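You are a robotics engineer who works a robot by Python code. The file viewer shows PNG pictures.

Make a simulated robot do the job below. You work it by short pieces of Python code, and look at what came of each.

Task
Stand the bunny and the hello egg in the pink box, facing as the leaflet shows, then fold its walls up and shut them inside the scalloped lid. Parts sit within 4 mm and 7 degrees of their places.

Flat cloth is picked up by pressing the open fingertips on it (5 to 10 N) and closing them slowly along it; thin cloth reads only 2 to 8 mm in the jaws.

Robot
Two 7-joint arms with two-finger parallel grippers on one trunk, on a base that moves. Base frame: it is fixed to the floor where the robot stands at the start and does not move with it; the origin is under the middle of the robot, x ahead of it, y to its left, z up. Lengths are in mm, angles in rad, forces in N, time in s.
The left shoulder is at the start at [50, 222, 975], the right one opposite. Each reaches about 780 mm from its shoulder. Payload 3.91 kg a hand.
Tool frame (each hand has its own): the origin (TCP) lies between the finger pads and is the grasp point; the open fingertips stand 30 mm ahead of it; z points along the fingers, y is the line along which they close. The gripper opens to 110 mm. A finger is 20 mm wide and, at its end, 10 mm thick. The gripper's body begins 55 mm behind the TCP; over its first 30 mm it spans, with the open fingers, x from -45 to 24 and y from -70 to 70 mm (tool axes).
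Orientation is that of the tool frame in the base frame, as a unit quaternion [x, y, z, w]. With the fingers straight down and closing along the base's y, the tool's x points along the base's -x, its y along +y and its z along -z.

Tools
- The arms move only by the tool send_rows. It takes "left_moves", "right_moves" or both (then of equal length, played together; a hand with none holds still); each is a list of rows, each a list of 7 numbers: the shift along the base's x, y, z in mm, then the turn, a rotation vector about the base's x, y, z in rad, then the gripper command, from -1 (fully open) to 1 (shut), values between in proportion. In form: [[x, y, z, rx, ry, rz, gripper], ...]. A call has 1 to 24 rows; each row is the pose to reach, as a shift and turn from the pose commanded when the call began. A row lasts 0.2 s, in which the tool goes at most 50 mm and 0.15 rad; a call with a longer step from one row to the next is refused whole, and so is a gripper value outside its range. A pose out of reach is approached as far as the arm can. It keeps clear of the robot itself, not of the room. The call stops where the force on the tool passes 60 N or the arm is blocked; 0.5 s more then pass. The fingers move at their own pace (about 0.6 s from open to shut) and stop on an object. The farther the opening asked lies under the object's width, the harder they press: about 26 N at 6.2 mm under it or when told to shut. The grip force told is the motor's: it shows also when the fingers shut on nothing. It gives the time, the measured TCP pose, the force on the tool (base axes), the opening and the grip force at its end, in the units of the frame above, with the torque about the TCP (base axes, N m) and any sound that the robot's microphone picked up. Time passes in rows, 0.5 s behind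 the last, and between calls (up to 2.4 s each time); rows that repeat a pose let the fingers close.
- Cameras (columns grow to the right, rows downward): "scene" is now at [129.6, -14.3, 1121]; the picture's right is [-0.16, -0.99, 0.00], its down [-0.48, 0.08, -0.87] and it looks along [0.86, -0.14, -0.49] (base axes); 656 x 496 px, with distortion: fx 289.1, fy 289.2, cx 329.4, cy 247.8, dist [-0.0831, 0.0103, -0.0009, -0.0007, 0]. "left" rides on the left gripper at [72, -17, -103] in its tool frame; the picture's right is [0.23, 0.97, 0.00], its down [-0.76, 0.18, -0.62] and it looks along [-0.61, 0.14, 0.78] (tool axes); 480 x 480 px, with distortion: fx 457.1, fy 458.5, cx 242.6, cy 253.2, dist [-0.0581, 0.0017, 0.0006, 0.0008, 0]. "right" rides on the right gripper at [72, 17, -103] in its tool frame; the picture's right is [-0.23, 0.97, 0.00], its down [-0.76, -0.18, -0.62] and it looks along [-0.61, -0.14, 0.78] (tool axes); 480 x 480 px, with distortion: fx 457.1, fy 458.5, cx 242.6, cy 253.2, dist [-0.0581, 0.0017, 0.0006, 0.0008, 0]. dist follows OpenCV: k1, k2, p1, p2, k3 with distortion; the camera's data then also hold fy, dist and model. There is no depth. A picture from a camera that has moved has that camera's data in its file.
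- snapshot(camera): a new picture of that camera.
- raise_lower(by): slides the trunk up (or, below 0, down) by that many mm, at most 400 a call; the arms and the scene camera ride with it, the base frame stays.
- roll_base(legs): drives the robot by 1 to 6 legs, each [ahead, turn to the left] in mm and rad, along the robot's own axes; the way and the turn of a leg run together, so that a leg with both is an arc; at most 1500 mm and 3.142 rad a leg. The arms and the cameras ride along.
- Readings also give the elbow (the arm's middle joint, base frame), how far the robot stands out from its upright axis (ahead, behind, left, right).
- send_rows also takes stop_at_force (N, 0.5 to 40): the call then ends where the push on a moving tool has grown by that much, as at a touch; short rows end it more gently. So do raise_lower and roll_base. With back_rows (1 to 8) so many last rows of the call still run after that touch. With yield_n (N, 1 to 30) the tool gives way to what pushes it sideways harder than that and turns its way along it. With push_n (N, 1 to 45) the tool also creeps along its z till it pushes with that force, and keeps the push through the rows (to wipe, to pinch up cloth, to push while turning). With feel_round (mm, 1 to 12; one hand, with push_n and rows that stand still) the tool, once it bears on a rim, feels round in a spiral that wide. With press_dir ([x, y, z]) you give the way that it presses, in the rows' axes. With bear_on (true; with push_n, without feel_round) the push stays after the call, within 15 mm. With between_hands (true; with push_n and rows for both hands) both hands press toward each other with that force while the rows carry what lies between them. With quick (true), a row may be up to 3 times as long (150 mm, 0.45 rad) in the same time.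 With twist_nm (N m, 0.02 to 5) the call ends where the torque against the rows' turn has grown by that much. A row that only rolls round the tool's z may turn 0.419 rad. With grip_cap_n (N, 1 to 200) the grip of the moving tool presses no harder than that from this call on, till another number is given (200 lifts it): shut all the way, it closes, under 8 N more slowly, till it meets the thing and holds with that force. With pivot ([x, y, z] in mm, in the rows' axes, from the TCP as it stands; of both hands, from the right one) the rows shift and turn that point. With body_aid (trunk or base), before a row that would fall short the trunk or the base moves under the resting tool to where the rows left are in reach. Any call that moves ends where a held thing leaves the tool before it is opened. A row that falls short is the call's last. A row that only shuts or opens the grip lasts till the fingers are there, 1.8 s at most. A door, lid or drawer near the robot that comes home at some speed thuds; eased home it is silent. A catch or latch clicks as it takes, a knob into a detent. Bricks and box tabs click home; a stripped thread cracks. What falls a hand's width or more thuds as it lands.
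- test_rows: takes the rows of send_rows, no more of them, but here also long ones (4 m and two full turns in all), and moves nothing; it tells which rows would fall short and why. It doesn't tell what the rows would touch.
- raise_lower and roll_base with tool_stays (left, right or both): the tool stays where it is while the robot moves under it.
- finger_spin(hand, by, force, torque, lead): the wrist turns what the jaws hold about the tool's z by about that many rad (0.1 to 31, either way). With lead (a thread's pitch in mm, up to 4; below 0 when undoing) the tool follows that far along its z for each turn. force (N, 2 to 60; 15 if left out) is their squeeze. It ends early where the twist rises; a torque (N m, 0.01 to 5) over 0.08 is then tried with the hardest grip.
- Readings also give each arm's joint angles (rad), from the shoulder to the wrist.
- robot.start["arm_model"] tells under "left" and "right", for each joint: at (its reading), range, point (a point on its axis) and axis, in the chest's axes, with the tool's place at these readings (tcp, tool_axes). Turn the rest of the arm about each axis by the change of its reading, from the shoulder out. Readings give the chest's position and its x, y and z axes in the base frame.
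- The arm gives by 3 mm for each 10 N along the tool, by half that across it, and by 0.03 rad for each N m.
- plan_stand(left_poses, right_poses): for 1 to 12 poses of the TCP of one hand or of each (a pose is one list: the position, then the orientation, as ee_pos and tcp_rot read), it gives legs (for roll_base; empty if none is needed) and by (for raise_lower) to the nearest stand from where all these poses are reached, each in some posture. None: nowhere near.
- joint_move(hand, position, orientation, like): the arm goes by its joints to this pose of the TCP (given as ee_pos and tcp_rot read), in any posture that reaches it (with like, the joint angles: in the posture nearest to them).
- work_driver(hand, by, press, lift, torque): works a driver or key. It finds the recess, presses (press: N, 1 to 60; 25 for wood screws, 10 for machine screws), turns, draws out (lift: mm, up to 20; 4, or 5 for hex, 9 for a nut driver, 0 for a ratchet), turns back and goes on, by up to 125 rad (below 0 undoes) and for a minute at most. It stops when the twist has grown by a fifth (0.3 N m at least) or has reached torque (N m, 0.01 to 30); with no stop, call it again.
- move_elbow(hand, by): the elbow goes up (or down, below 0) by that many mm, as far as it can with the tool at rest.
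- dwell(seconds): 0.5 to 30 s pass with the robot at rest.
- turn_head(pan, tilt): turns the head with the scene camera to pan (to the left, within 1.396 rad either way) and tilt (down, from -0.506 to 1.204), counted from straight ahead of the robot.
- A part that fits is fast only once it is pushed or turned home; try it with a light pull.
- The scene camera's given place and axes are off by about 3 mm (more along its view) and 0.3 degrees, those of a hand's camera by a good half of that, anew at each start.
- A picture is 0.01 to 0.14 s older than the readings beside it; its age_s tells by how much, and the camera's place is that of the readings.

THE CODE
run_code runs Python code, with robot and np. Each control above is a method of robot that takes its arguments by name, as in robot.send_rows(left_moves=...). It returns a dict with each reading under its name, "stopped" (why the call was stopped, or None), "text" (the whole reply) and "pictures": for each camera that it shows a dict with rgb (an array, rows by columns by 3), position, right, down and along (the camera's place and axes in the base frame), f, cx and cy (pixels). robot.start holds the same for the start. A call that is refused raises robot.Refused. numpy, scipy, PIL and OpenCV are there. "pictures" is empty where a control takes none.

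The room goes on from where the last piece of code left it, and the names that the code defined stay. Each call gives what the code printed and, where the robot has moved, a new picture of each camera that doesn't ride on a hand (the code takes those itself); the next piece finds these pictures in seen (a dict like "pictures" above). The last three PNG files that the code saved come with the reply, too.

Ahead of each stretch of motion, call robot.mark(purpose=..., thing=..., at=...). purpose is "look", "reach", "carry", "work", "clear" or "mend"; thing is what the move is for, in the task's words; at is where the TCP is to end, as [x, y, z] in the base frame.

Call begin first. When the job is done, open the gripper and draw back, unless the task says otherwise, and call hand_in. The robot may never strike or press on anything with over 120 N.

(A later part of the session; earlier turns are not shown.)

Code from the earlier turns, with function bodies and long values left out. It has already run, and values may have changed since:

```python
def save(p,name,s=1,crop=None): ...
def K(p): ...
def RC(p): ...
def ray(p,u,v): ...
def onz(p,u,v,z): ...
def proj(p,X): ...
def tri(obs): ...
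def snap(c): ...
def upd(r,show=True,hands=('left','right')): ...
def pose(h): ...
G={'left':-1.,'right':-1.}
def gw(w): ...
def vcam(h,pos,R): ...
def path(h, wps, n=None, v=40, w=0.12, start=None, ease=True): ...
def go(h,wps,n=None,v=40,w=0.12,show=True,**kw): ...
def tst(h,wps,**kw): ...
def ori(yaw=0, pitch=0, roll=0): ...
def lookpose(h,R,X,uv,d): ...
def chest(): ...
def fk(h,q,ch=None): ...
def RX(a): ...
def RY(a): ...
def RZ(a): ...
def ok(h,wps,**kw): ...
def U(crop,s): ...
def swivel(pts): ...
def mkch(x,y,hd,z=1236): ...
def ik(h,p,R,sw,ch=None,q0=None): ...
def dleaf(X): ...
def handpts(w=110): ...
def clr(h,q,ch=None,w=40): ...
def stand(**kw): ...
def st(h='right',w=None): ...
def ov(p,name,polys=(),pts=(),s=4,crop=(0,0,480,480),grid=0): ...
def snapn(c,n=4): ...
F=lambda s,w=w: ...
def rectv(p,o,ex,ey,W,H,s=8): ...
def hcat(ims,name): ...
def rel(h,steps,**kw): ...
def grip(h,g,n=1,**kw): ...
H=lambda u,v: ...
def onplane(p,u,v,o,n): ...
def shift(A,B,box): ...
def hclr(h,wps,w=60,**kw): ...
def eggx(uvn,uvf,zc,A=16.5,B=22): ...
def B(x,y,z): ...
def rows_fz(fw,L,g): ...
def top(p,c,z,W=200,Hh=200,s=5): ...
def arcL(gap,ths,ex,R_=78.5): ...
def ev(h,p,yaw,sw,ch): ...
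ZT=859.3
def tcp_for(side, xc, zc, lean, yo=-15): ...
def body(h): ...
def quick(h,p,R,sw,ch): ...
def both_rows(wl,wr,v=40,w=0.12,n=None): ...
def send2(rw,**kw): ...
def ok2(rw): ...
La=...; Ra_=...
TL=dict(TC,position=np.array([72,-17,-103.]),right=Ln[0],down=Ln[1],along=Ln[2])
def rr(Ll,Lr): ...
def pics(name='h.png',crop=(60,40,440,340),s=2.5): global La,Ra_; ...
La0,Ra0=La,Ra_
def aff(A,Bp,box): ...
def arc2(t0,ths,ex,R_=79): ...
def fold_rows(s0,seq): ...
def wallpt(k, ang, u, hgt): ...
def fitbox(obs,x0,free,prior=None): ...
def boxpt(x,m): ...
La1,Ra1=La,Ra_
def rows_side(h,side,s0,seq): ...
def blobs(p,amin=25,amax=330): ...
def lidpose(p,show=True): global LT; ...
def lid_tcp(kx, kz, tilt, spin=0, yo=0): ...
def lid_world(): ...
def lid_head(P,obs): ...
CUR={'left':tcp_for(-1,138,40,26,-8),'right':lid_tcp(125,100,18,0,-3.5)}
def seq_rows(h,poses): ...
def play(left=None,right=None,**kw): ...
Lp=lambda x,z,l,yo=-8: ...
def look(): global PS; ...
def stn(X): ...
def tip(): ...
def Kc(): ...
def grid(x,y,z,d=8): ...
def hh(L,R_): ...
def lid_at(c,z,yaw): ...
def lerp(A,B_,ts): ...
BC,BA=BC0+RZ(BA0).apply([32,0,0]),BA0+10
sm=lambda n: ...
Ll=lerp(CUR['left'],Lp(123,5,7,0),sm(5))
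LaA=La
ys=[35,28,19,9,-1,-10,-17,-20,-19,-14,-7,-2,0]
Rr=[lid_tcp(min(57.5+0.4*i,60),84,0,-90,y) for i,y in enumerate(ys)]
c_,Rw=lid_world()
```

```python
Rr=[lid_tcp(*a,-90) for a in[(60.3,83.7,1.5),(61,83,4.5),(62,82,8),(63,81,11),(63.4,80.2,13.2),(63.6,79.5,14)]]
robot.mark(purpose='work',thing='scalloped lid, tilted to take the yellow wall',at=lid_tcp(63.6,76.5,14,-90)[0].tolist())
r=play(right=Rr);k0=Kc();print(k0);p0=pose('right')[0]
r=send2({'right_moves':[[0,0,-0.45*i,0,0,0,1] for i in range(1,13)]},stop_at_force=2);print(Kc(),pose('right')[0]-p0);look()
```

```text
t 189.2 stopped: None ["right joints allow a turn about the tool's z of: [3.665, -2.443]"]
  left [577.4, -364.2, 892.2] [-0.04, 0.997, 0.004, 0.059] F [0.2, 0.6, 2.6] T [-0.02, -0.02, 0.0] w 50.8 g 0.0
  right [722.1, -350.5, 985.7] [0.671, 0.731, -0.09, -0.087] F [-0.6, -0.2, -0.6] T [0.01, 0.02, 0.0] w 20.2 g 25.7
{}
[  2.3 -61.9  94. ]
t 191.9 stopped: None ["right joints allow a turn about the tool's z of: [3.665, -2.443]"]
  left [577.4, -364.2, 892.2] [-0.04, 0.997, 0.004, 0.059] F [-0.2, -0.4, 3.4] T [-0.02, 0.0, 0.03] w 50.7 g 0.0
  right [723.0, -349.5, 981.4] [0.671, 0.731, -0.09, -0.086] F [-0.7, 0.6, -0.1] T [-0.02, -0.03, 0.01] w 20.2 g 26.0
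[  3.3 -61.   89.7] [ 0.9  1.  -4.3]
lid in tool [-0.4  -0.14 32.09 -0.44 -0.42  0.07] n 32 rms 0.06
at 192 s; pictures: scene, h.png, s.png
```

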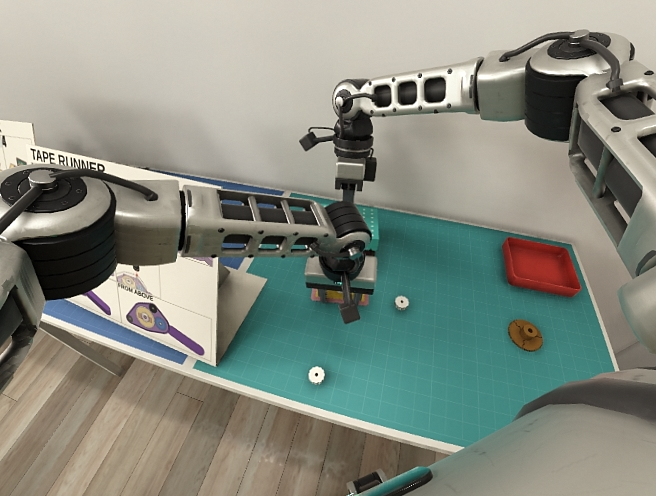

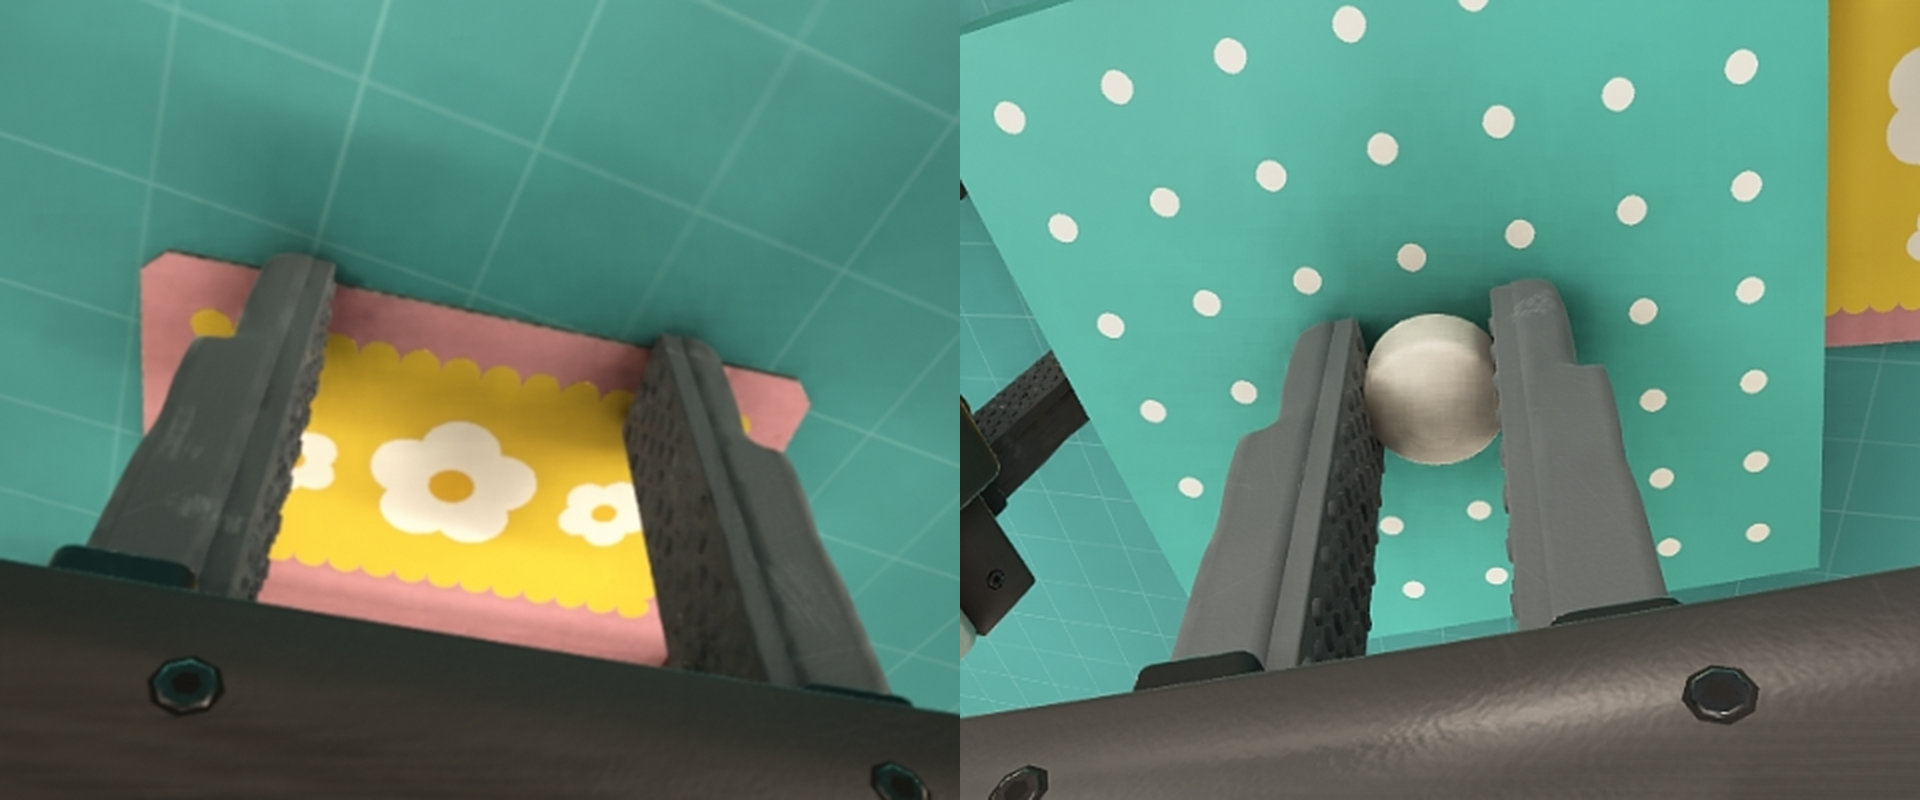

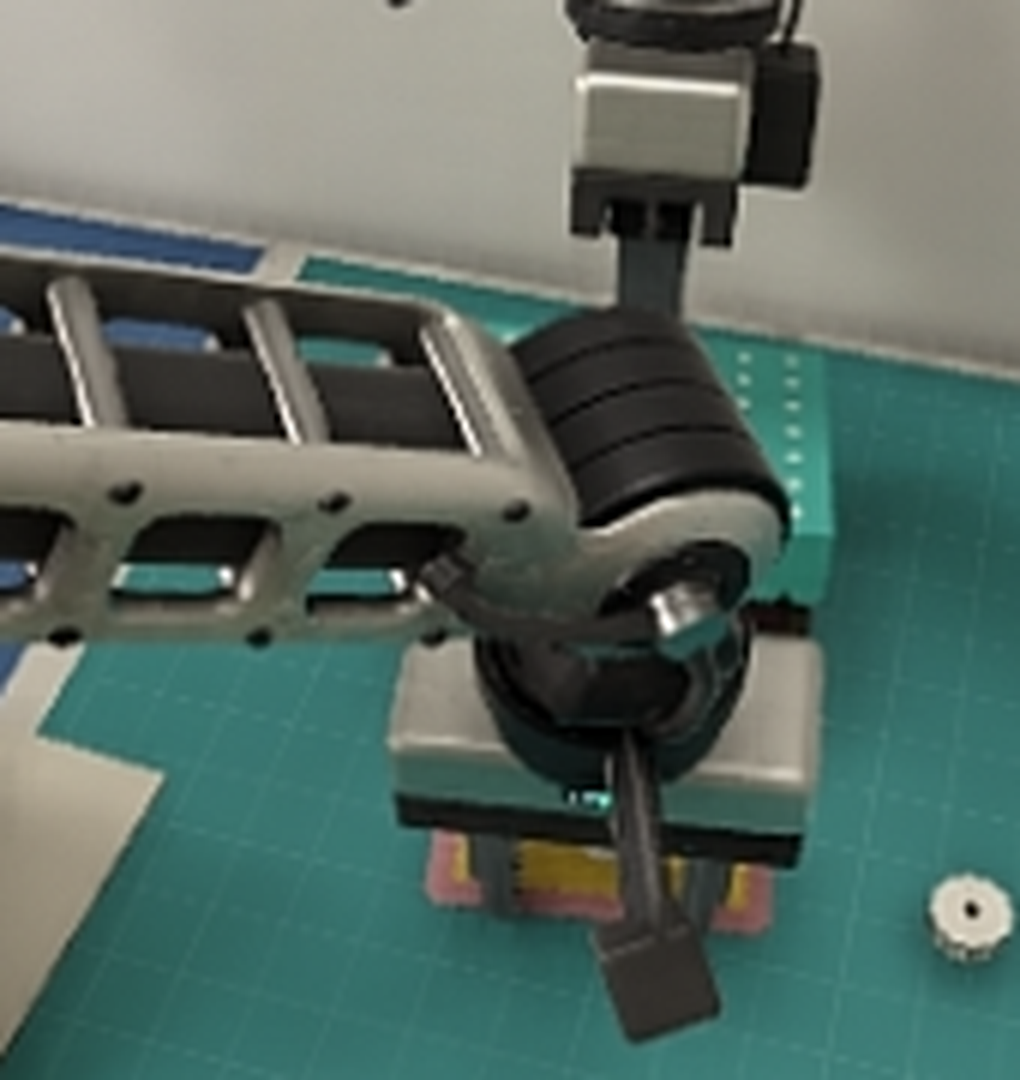

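```python
def Kc():
    c_,Rw=lid_world();n=Rw.apply([0,0,1]);ex=np.cross(RZ(BA).apply([0,1,0]),n);ex/=np.linalg.norm(ex)
    return stn(c_+62*ex-1.5*n),round(float(np.degrees(np.arcsin(-ex[2]))),1)
CUR['right']=lid_tcp(63.6,74.1,14,-90);p0=pose('right')[0];print(Kc())
r=send2({'right_moves':[[-0.12*i,0,-0.45*i,0,0,0,1] for i in range(1,10)]},stop_at_force=2);print(Kc(),pose('right')[0]-p0);look()
```

```text
(array([63.3,  0.9, 74.7]), 13.9)
t 193.1 stopped: stopped in row 4 (right hand): the force on the tool changed by as much as was asked; the commanded pose now lies on the row's line, as far along as the tool got ["right joints allow a turn about the tool's z of: [3.665, -2.443]", "stopped in row 4 (right hand): the force on the tool changed by as much as was asked; the commanded pose now lies on the row's line, as far along as the tool got"]
  left [577.4, -364.2, 892.2] [-0.04, 0.997, 0.004, 0.059] F [0.1, -0.2, 2.3] T [-0.02, 0.0, 0.01] w 50.7 g 0.0
  right [723.0, -349.1, 981.1] [0.671, 0.731, -0.089, -0.087] F [0.9, -0.5, -0.2] T [0.05, -0.05, 0.02] w 20.2 g 26.1
(array([63.3,  1.4, 74.4]), 13.9) [ 0.   0.4 -0.3]
lid in tool [-0.39 -0.14 32.09 -0.45 -0.34  0.07] n 32 rms 0.06
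at 193 s; pictures: scene, h.png, s.png
```

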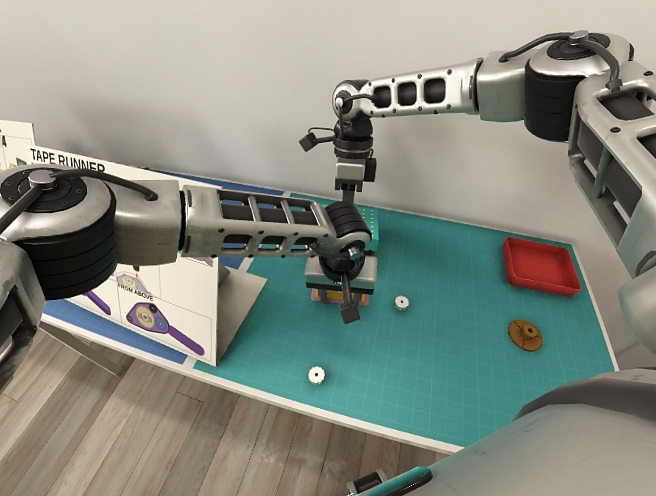

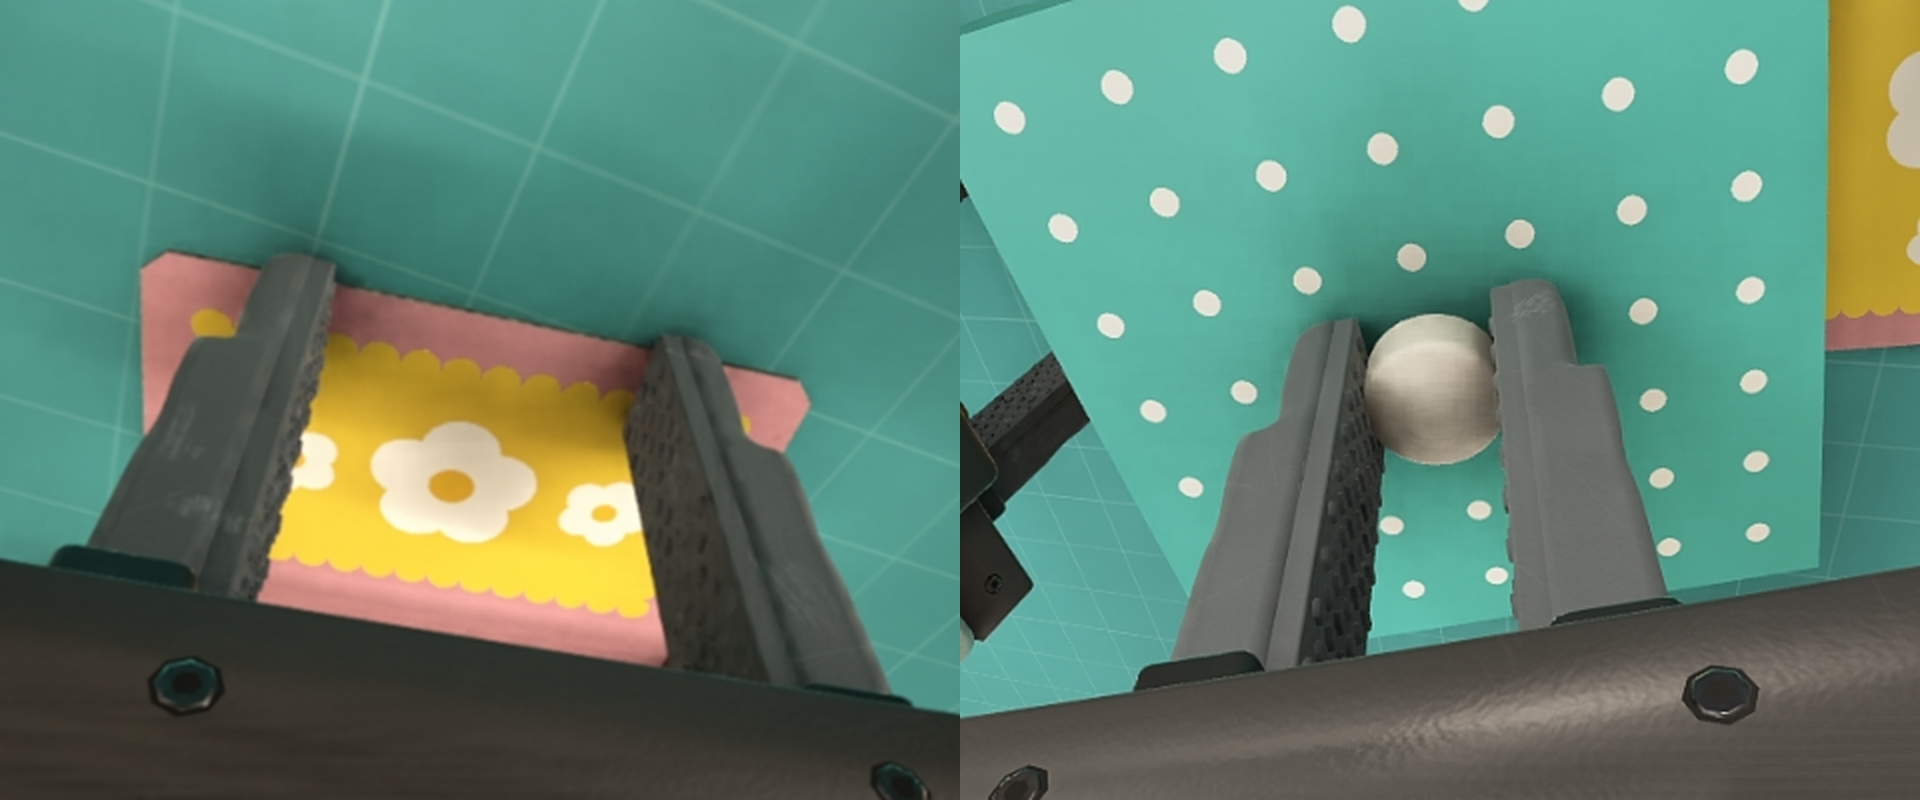

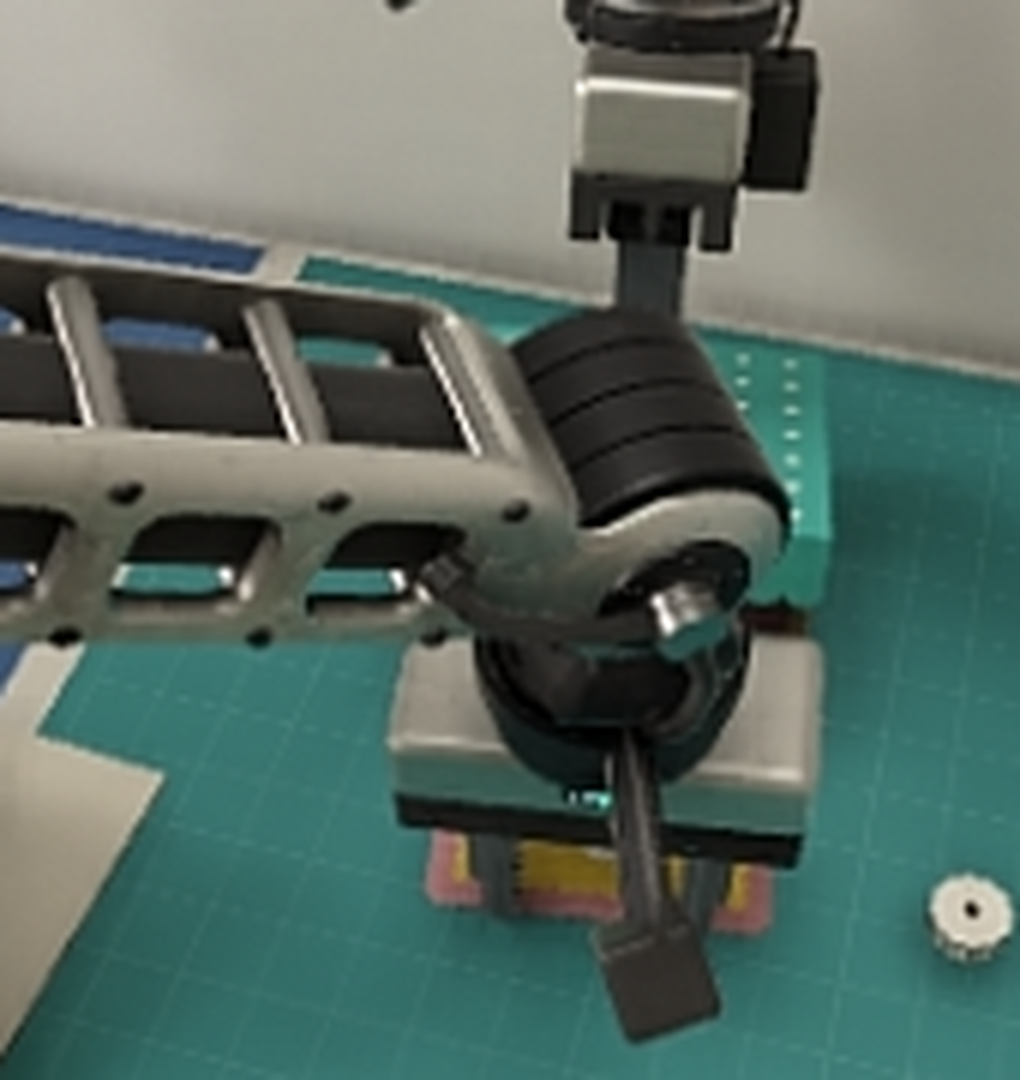

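```python
r=send2({'right_moves':[[0,0,-1.0,0,0,0,1]]*4});print({k:v for k,v in r.items() if 'mean' in k},Kc());Ra_=snapn('right');lidpose(Ra_)
```

```text
t 194.0 stopped: None ["right joints allow a turn about the tool's z of: [3.665, -2.443]"]
  left [577.4, -364.2, 892.2] [-0.041, 0.997, 0.003, 0.06] F [0.5, 0.7, 3.3] T [0.0, -0.03, -0.01] w 50.7 g 0.0
  right [720.8, -348.6, 980.4] [0.671, 0.732, -0.087, -0.086] F [-0.4, 0.1, 2.0] T [0.03, -0.1, 0.01] w 20.2 g 25.7
{'left_mean force': [0.56, 0.1, 3.01], 'right_mean force': [-0.11, -0.11, 2.09]} (array([61.4,  2.2, 74. ]), 13.6)
lid in tool [-0.39 -0.15 32.1  -0.46 -0.33  0.07] n 32 rms 0.06
at 194 s; pictures: scene
```

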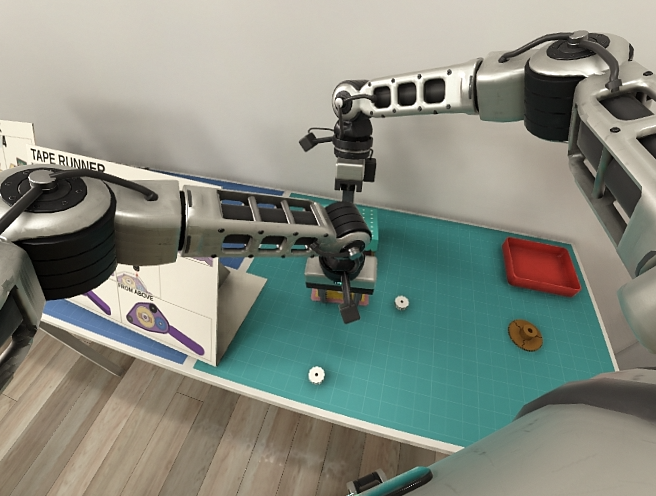

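```python
CUR['right']=lid_tcp(63.3,72.2,14,-90);CUR['left']=Lp(118.7,0.3,7,0);RaA=Ra_
Ll=[Lp(*a,0) for a in[(120,4.5,6.5),(127,6.5,4),(135,6,1),(139.5,4,-0.8),(139.8,1.5,-0.8)]]
robot.mark(purpose='reach',thing='edge of the first yellow wall',at=Lp(139,0,-0.8,0)[0].tolist())
r=play(left=Ll)
r=send2({'left_moves':[[0,0,0,0,0,0,G['left']]]*4},push_n=3);print(tip());look()
print(shift(RaA,Ra_,(440,20,478,190)))
```

```text
t 195.3 stopped: None ["left joints allow a turn about the tool's z of: [0.873, -5.061]"]
  left [562.1, -364.6, 893.3] [-0.042, 0.999, 0.0, -0.006] F [0.1, 0.9, -0.4] T [0.01, -0.03, -0.01] w 50.7 g 0.1
  right [720.9, -348.5, 980.3] [0.671, 0.731, -0.088, -0.086] F [-0.4, 0.6, 2.1] T [0.03, -0.08, 0.03] w 20.2 g 26.3
{}
t 196.4 stopped: None ["left joints allow a turn about the tool's z of: [0.873, -5.061]"]
  left [562.4, -364.1, 890.2] [-0.042, 0.999, 0.0, -0.005] F [-0.2, 0.0, 1.6] T [0.04, 0.02, 0.04] w 50.7 g 0.0
  right [720.9, -348.6, 980.3] [0.671, 0.731, -0.088, -0.086] F [-0.3, 0.0, 2.0] T [0.05, -0.12, 0.0] w 20.2 g 26.2
[-140.1   -0.1    0.8]
lid in tool [-0.39 -0.14 32.09 -0.5  -0.3   0.06] n 32 rms 0.06
[-0.25 -0.  ]
at 196 s; pictures: scene, h.png, s.png
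```

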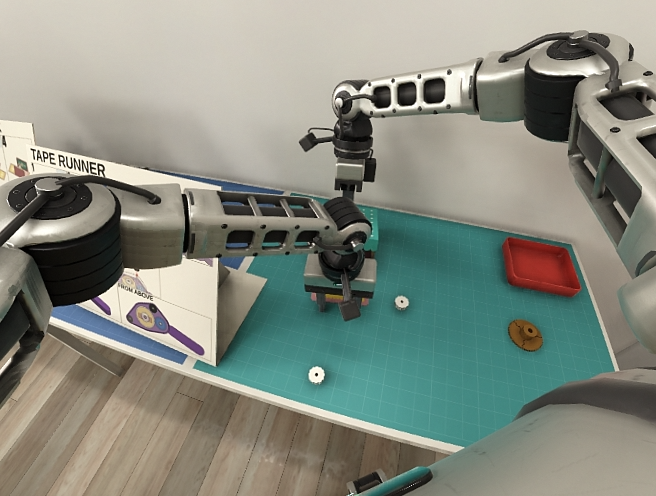

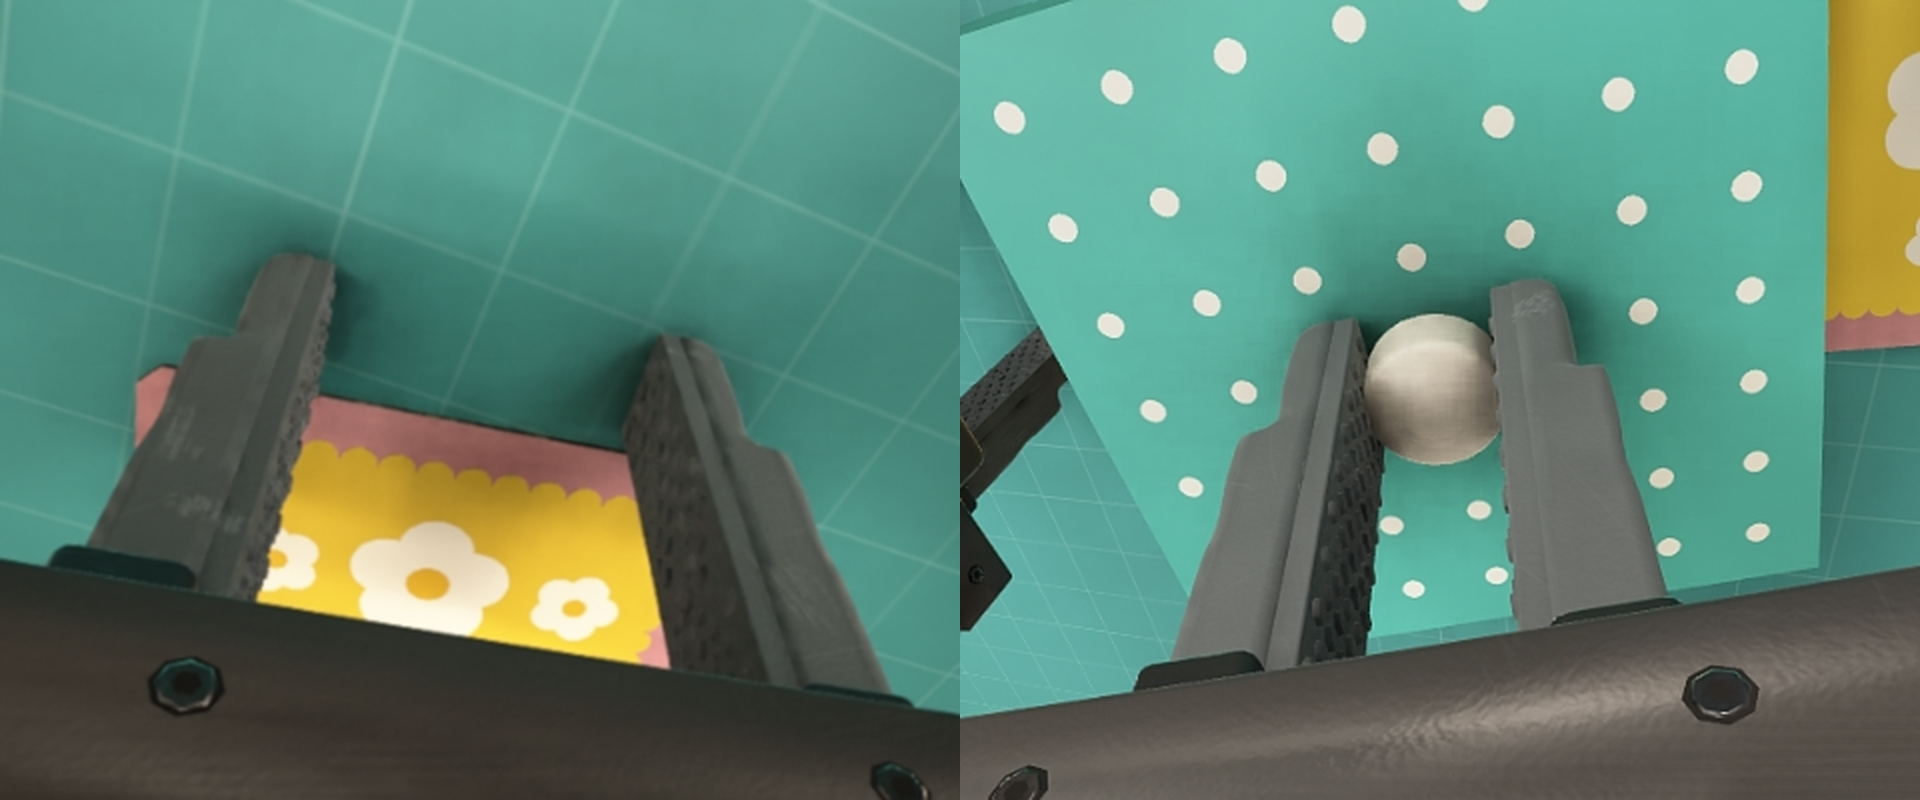

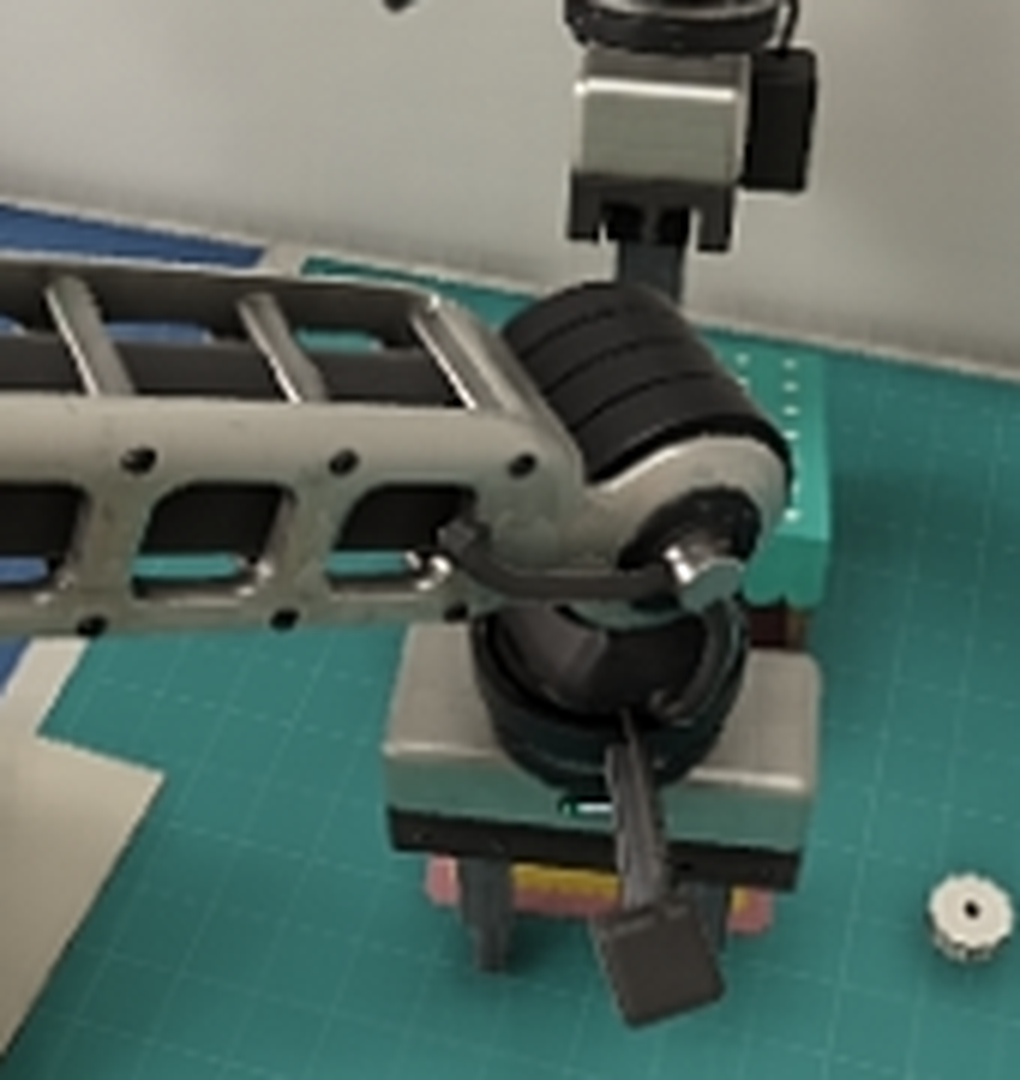

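```python
print(np.array([onz(TL,*H(*uv),28.9) for uv in[(165,367),(322,396),(624,455)]]))
save(La,'a.png',5,(140,150,340,260));save(La1,'b.png',5,(140,150,340,260));save(La0,'c.png',5,(140,150,340,260))
```

```text
[[-14.031 -51.61   28.9  ]
 [-13.796 -25.412  28.9  ]
 [-13.796  28.021  28.9  ]]
at 196 s; pictures: a.png, b.png, c.png
```

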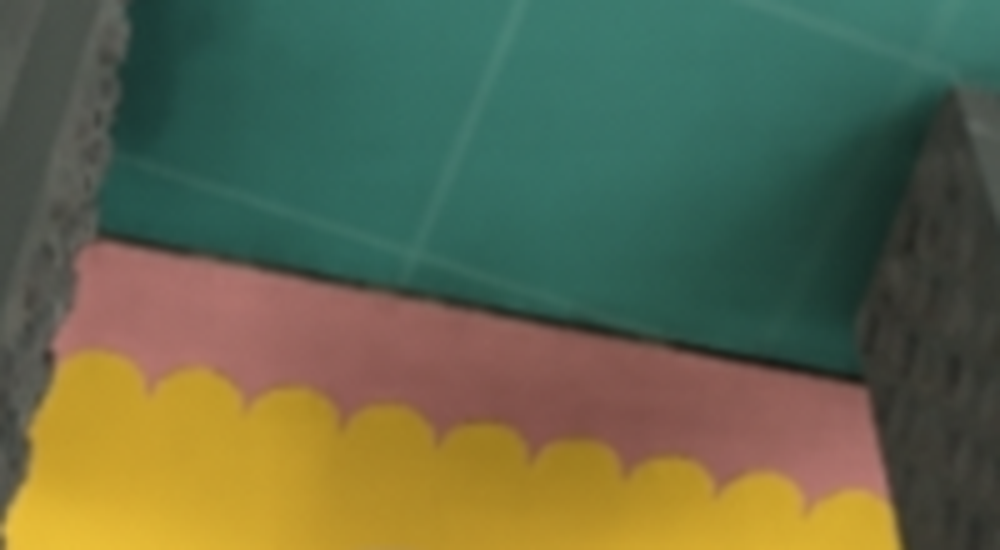

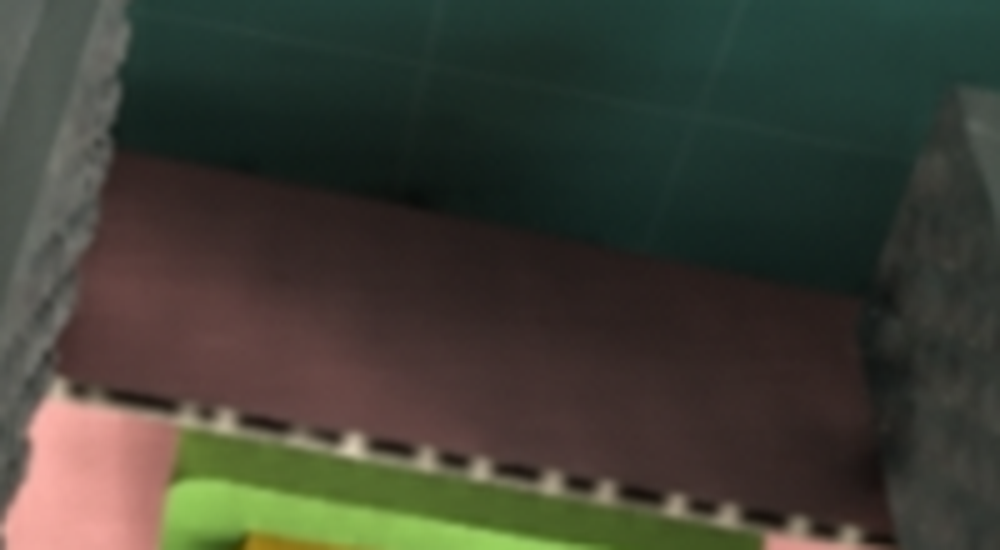

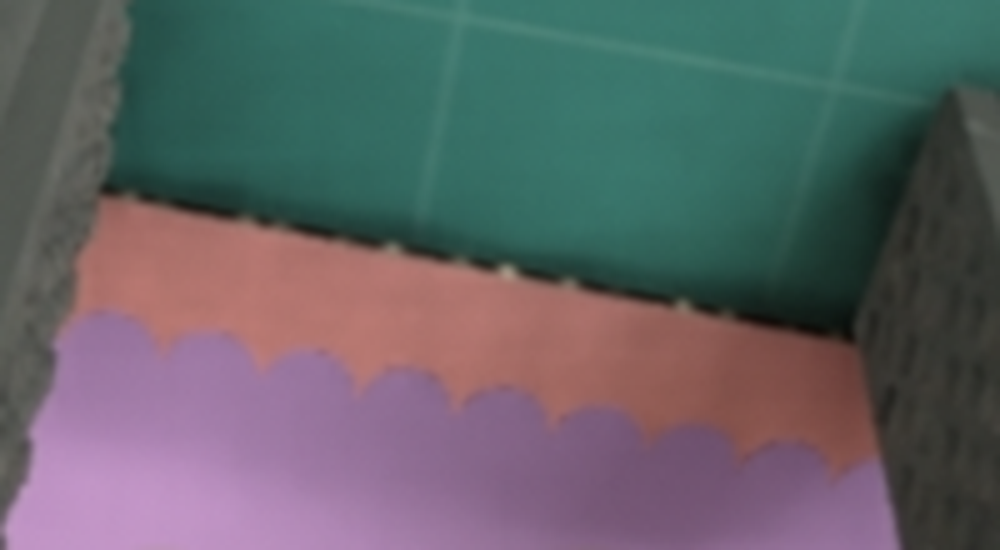

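```python
fx=RZ(BA).apply([1,0,0]);RaA=Ra_
robot.mark(purpose='work',thing='first yellow wall, folded up',at=Lp(58,63,28,0)[0].tolist())
r=send2({'left_moves':rows_fz(fx,[(1.2,0),(2.6,0),(4,0),(5,0),(5.8,0),(5.8,0),(5.8,0)],G['left'])},push_n=3);print({k:v for k,v in r.items() if 'mean' in k},tip())
La=snapn('left');Ra_=snapn('right');lidpose(Ra_);print(shift(RaA,Ra_,(440,20,478,190)));save(La,'a.png',5,(140,150,340,260))
```

```text
t 197.9 stopped: None ["left joints allow a turn about the tool's z of: [0.698, -5.236]"]
  left [566.1, -364.6, 889.6] [-0.043, 0.999, -0.001, -0.007] F [-2.3, -0.1, 2.6] T [-0.02, 0.03, 0.03] w 50.7 g 0.0
  right [720.9, -348.6, 980.2] [0.671, 0.731, -0.088, -0.086] F [1.4, 0.2, 1.7] T [0.0, -0.07, -0.02] w 20.2 g 26.0
{'left_mean force': [-2.35, -0.15, 2.69], 'right_mean force': [0.65, 0.16, 2.06]} [-136.5   -1.     0.2]
lid in tool [-0.38 -0.13 32.08 -0.53 -0.28  0.07] n 32 rms 0.06
[-0.13 -0.02]
at 198 s; pictures: scene, a.png
```

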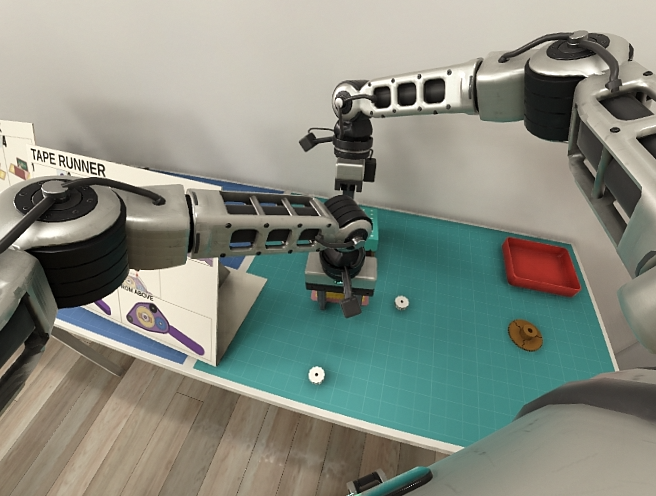

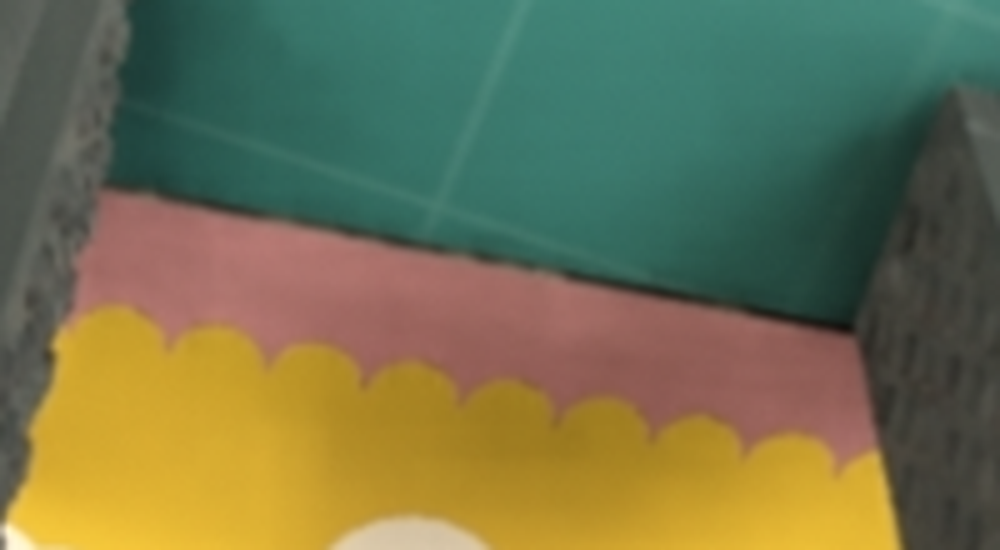

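```python
RaA=Ra_
r=send2({'left_moves':rows_fz(fx,[(0.9,0),(1.2,1.2),(1.5,3.2),(1.9,6),(2.4,9),(2.4,9),(2.4,9)],G['left'])});print({k:v for k,v in r.items() if 'mean' in k},tip())
La=snapn('left');Ra_=snapn('right');lidpose(Ra_);print(shift(RaA,Ra_,(440,20,478,190)));save(La,'a.png',2.5,(40,100,440,360))
```

```text
t 199.4 stopped: None ["left joints allow a turn about the tool's z of: [0.698, -5.236]"]
  left [570.8, -364.1, 897.0] [-0.041, 0.999, -0.001, -0.006] F [0.3, -0.5, -0.3] T [0.01, -0.02, -0.01] w 50.7 g 0.1
  right [721.3, -348.5, 980.3] [0.671, 0.732, -0.087, -0.085] F [1.6, -0.5, 3.1] T [0.02, -0.17, -0.04] w 20.2 g 26.4
{'left_mean force': [-0.59, 0.19, 0.2], 'right_mean force': [1.38, 0.49, 1.89]} [-131.8   -0.9    7.6]
lid in tool [-0.38 -0.12 32.07 -0.64 -0.21  0.09] n 32 rms 0.07
[2.15 0.33]
at 199 s; pictures: scene, a.png
```

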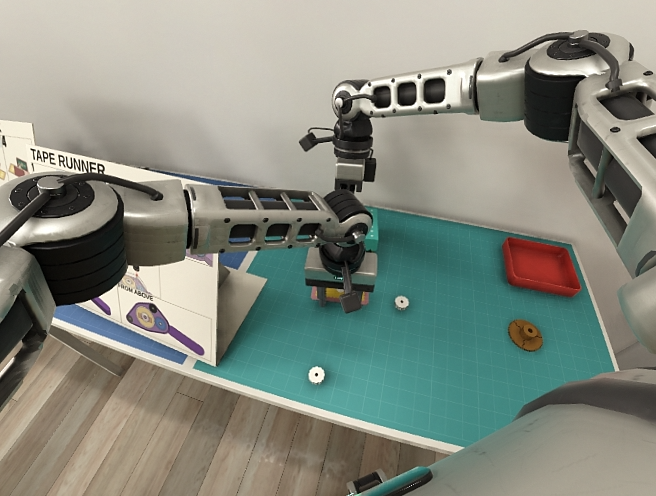

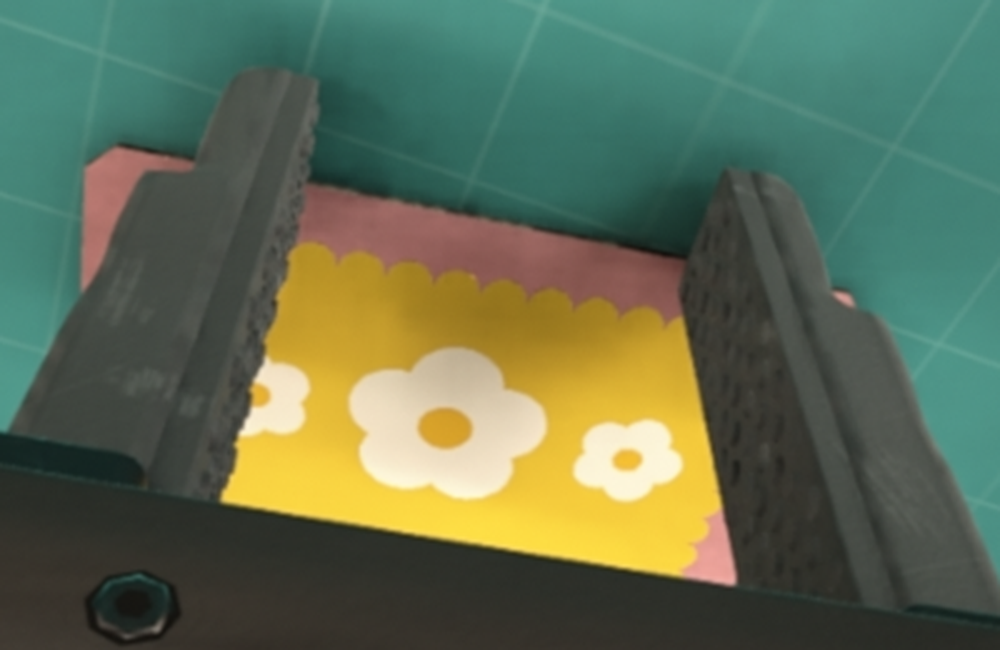

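```python
RaA=Ra_
robot.mark(purpose='mend',thing='edge of the first yellow wall',at=Lp(134,0,-0.8,0)[0].tolist())
r=send2({'left_moves':rows_fz(fx,[(-4,-1),(-6.5,-4),(-6.8,-7.5)],G['left'])});print(tip())
r=send2({'left_moves':rows_fz(fx,[(0,0)]*4+[(1.5,0),(3,0),(4.5,0),(5.7,0),(6.7,0),(7.3,0),(7.3,0),(7.3,0)],G['left'])},push_n=3);print({k:v for k,v in r.items() if 'mean' in k},tip())
La=snapn('left');Ra_=snapn('right');lidpose(Ra_);print(shift(RaA,Ra_,(440,20,478,190)));save(La,'a.png',5,(140,150,340,260))
```

```text
t 200.4 stopped: None ["left joints allow a turn about the tool's z of: [0.698, -5.236]"]
  left [563.7, -364.8, 891.1] [-0.041, 0.999, -0.001, -0.005] F [-0.4, -0.4, 2.7] T [-0.02, -0.02, -0.05] w 50.7 g 0.0
  right [721.0, -348.6, 980.4] [0.671, 0.732, -0.087, -0.085] F [0.7, 0.6, 2.1] T [-0.01, -0.16, -0.01] w 20.2 g 26.7
[-138.8   -1.     1.7]
t 203.0 stopped: None ["left joints allow a turn about the tool's z of: [0.698, -5.236]"]
  left [568.6, -364.1, 890.6] [-0.042, 0.999, 0.0, -0.009] F [-3.3, 0.2, 0.9] T [-0.04, 0.1, 0.1] w 50.7 g 0.5
  right [721.2, -348.6, 980.3] [0.671, 0.731, -0.088, -0.085] F [1.3, 0.9, 2.0] T [0.0, -0.24, -0.02] w 20.2 g 25.6
{'left_mean force': [-4.45, -0.01, 3.63], 'right_mean force': [1.94, -0.01, 2.09]} [-134.1   -0.6    1.1]
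lid in tool [-0.37 -0.07 32.04 -0.82 -0.21  0.12] n 32 rms 0.08
[1.99 0.37]
at 203 s; pictures: scene, a.png
```

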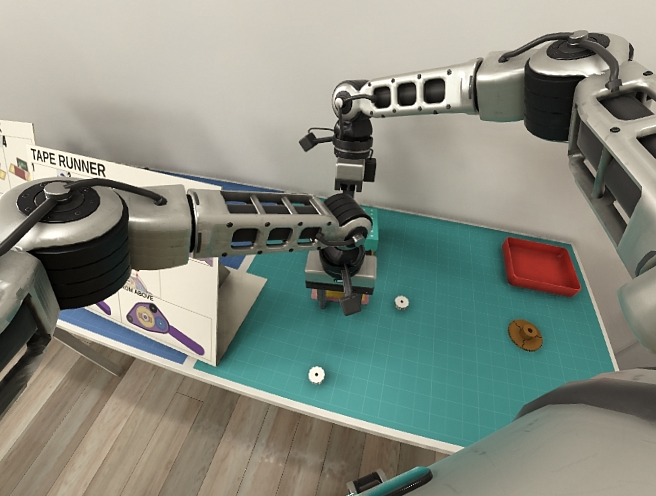

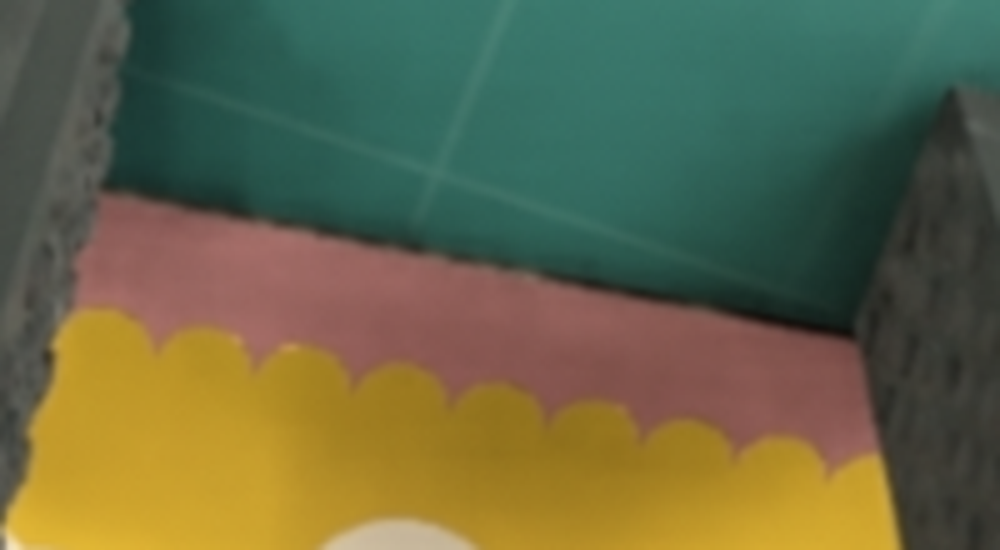

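```python
RaA=Ra_
r=send2({'left_moves':rows_fz(fx,[(1,0),(1.8,0),(2,0.5),(2,0.5),(2,0.5)],G['left'])});print({k:v for k,v in r.items() if 'mean' in k},tip())
La=snapn('left');Ra_=snapn('right');lidpose(Ra_);print(shift(RaA,Ra_,(440,20,478,190)));save(La,'a.png',5,(140,150,340,260))
```

```text
t 204.1 stopped: None ["left joints allow a turn about the tool's z of: [0.698, -5.236]"]
  left [571.8, -365.1, 890.5] [-0.043, 0.999, 0.0, -0.01] F [-5.2, 0.0, 0.9] T [0.0, 0.12, 0.05] w 50.7 g 0.1
  right [722.8, -349.8, 980.6] [0.671, 0.732, -0.085, -0.083] F [3.6, 0.6, 1.4] T [0.04, -0.3, 0.0] w 20.2 g 26.3
{'left_mean force': [-5.01, -0.55, 1.44], 'right_mean force': [3.87, 0.32, 1.4]} [-131.1   -1.9    1. ]
lid in tool [-0.37 -0.03 31.99 -1.07 -0.25  0.14] n 32 rms 0.07
[1.15 1.03]
at 204 s; pictures: scene, a.png
```

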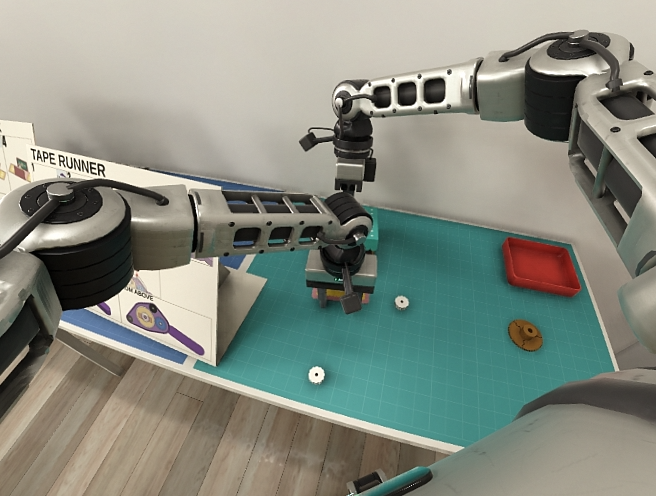

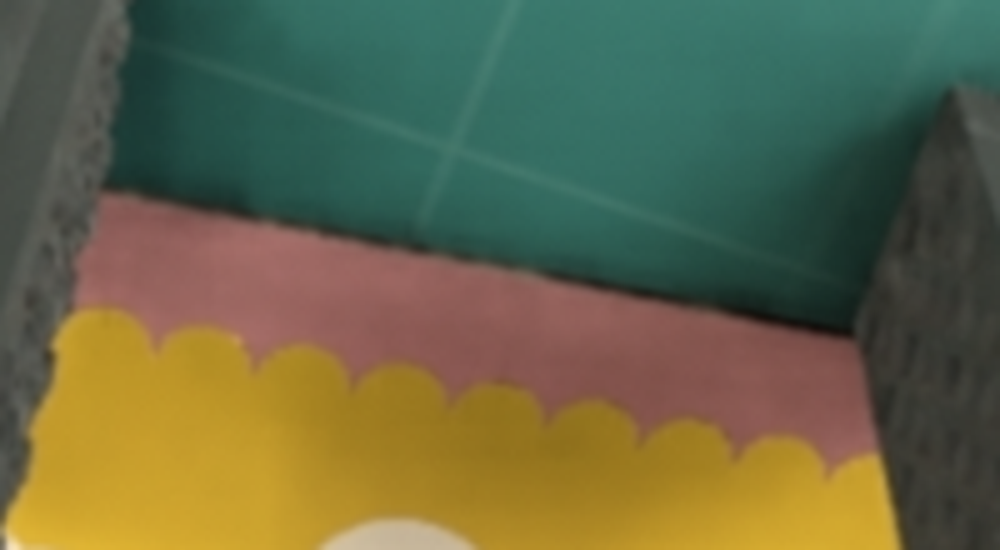

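```python
RaA=Ra_
robot.mark(purpose='work',thing='first yellow wall, folded up',at=Lp(56,63,28,0)[0].tolist())
r=send2({'left_moves':rows_fz(fx,[(0.4,0.7),(0.7,1.8),(1.0,3.6),(1.3,6),(1.7,9),(1.7,9),(1.7,9)],G['left'])});print({k:v for k,v in r.items() if 'mean' in k},tip())
La=snapn('left');Ra_=snapn('right');lidpose(Ra_);print(shift(RaA,Ra_,(440,20,478,190)),Kc());save(La,'a.png',2.5,(40,100,440,360))
```

```text
t 205.6 stopped: None ["left joints allow a turn about the tool's z of: [0.698, -5.236]"]
  left [572.5, -364.2, 898.5] [-0.043, 0.999, -0.001, -0.008] F [-3.3, 0.1, 0.8] T [0.04, 0.07, 0.07] w 50.7 g 0.1
  right [723.2, -349.8, 980.6] [0.671, 0.732, -0.085, -0.083] F [4.4, 0.1, 0.6] T [0.0, -0.29, 0.02] w 20.3 g 26.5
{'left_mean force': [-3.67, -0.09, -0.15], 'right_mean force': [4.04, 0.09, 1.86]} [-130.2   -1.1    9. ]
lid in tool [-0.37  0.06 31.9  -1.57 -0.27  0.13] n 33 rms 0.08
[1.79 0.85] (array([64.5,  0.7, 75.9]), 12.1)
at 206 s; pictures: scene, a.png
```

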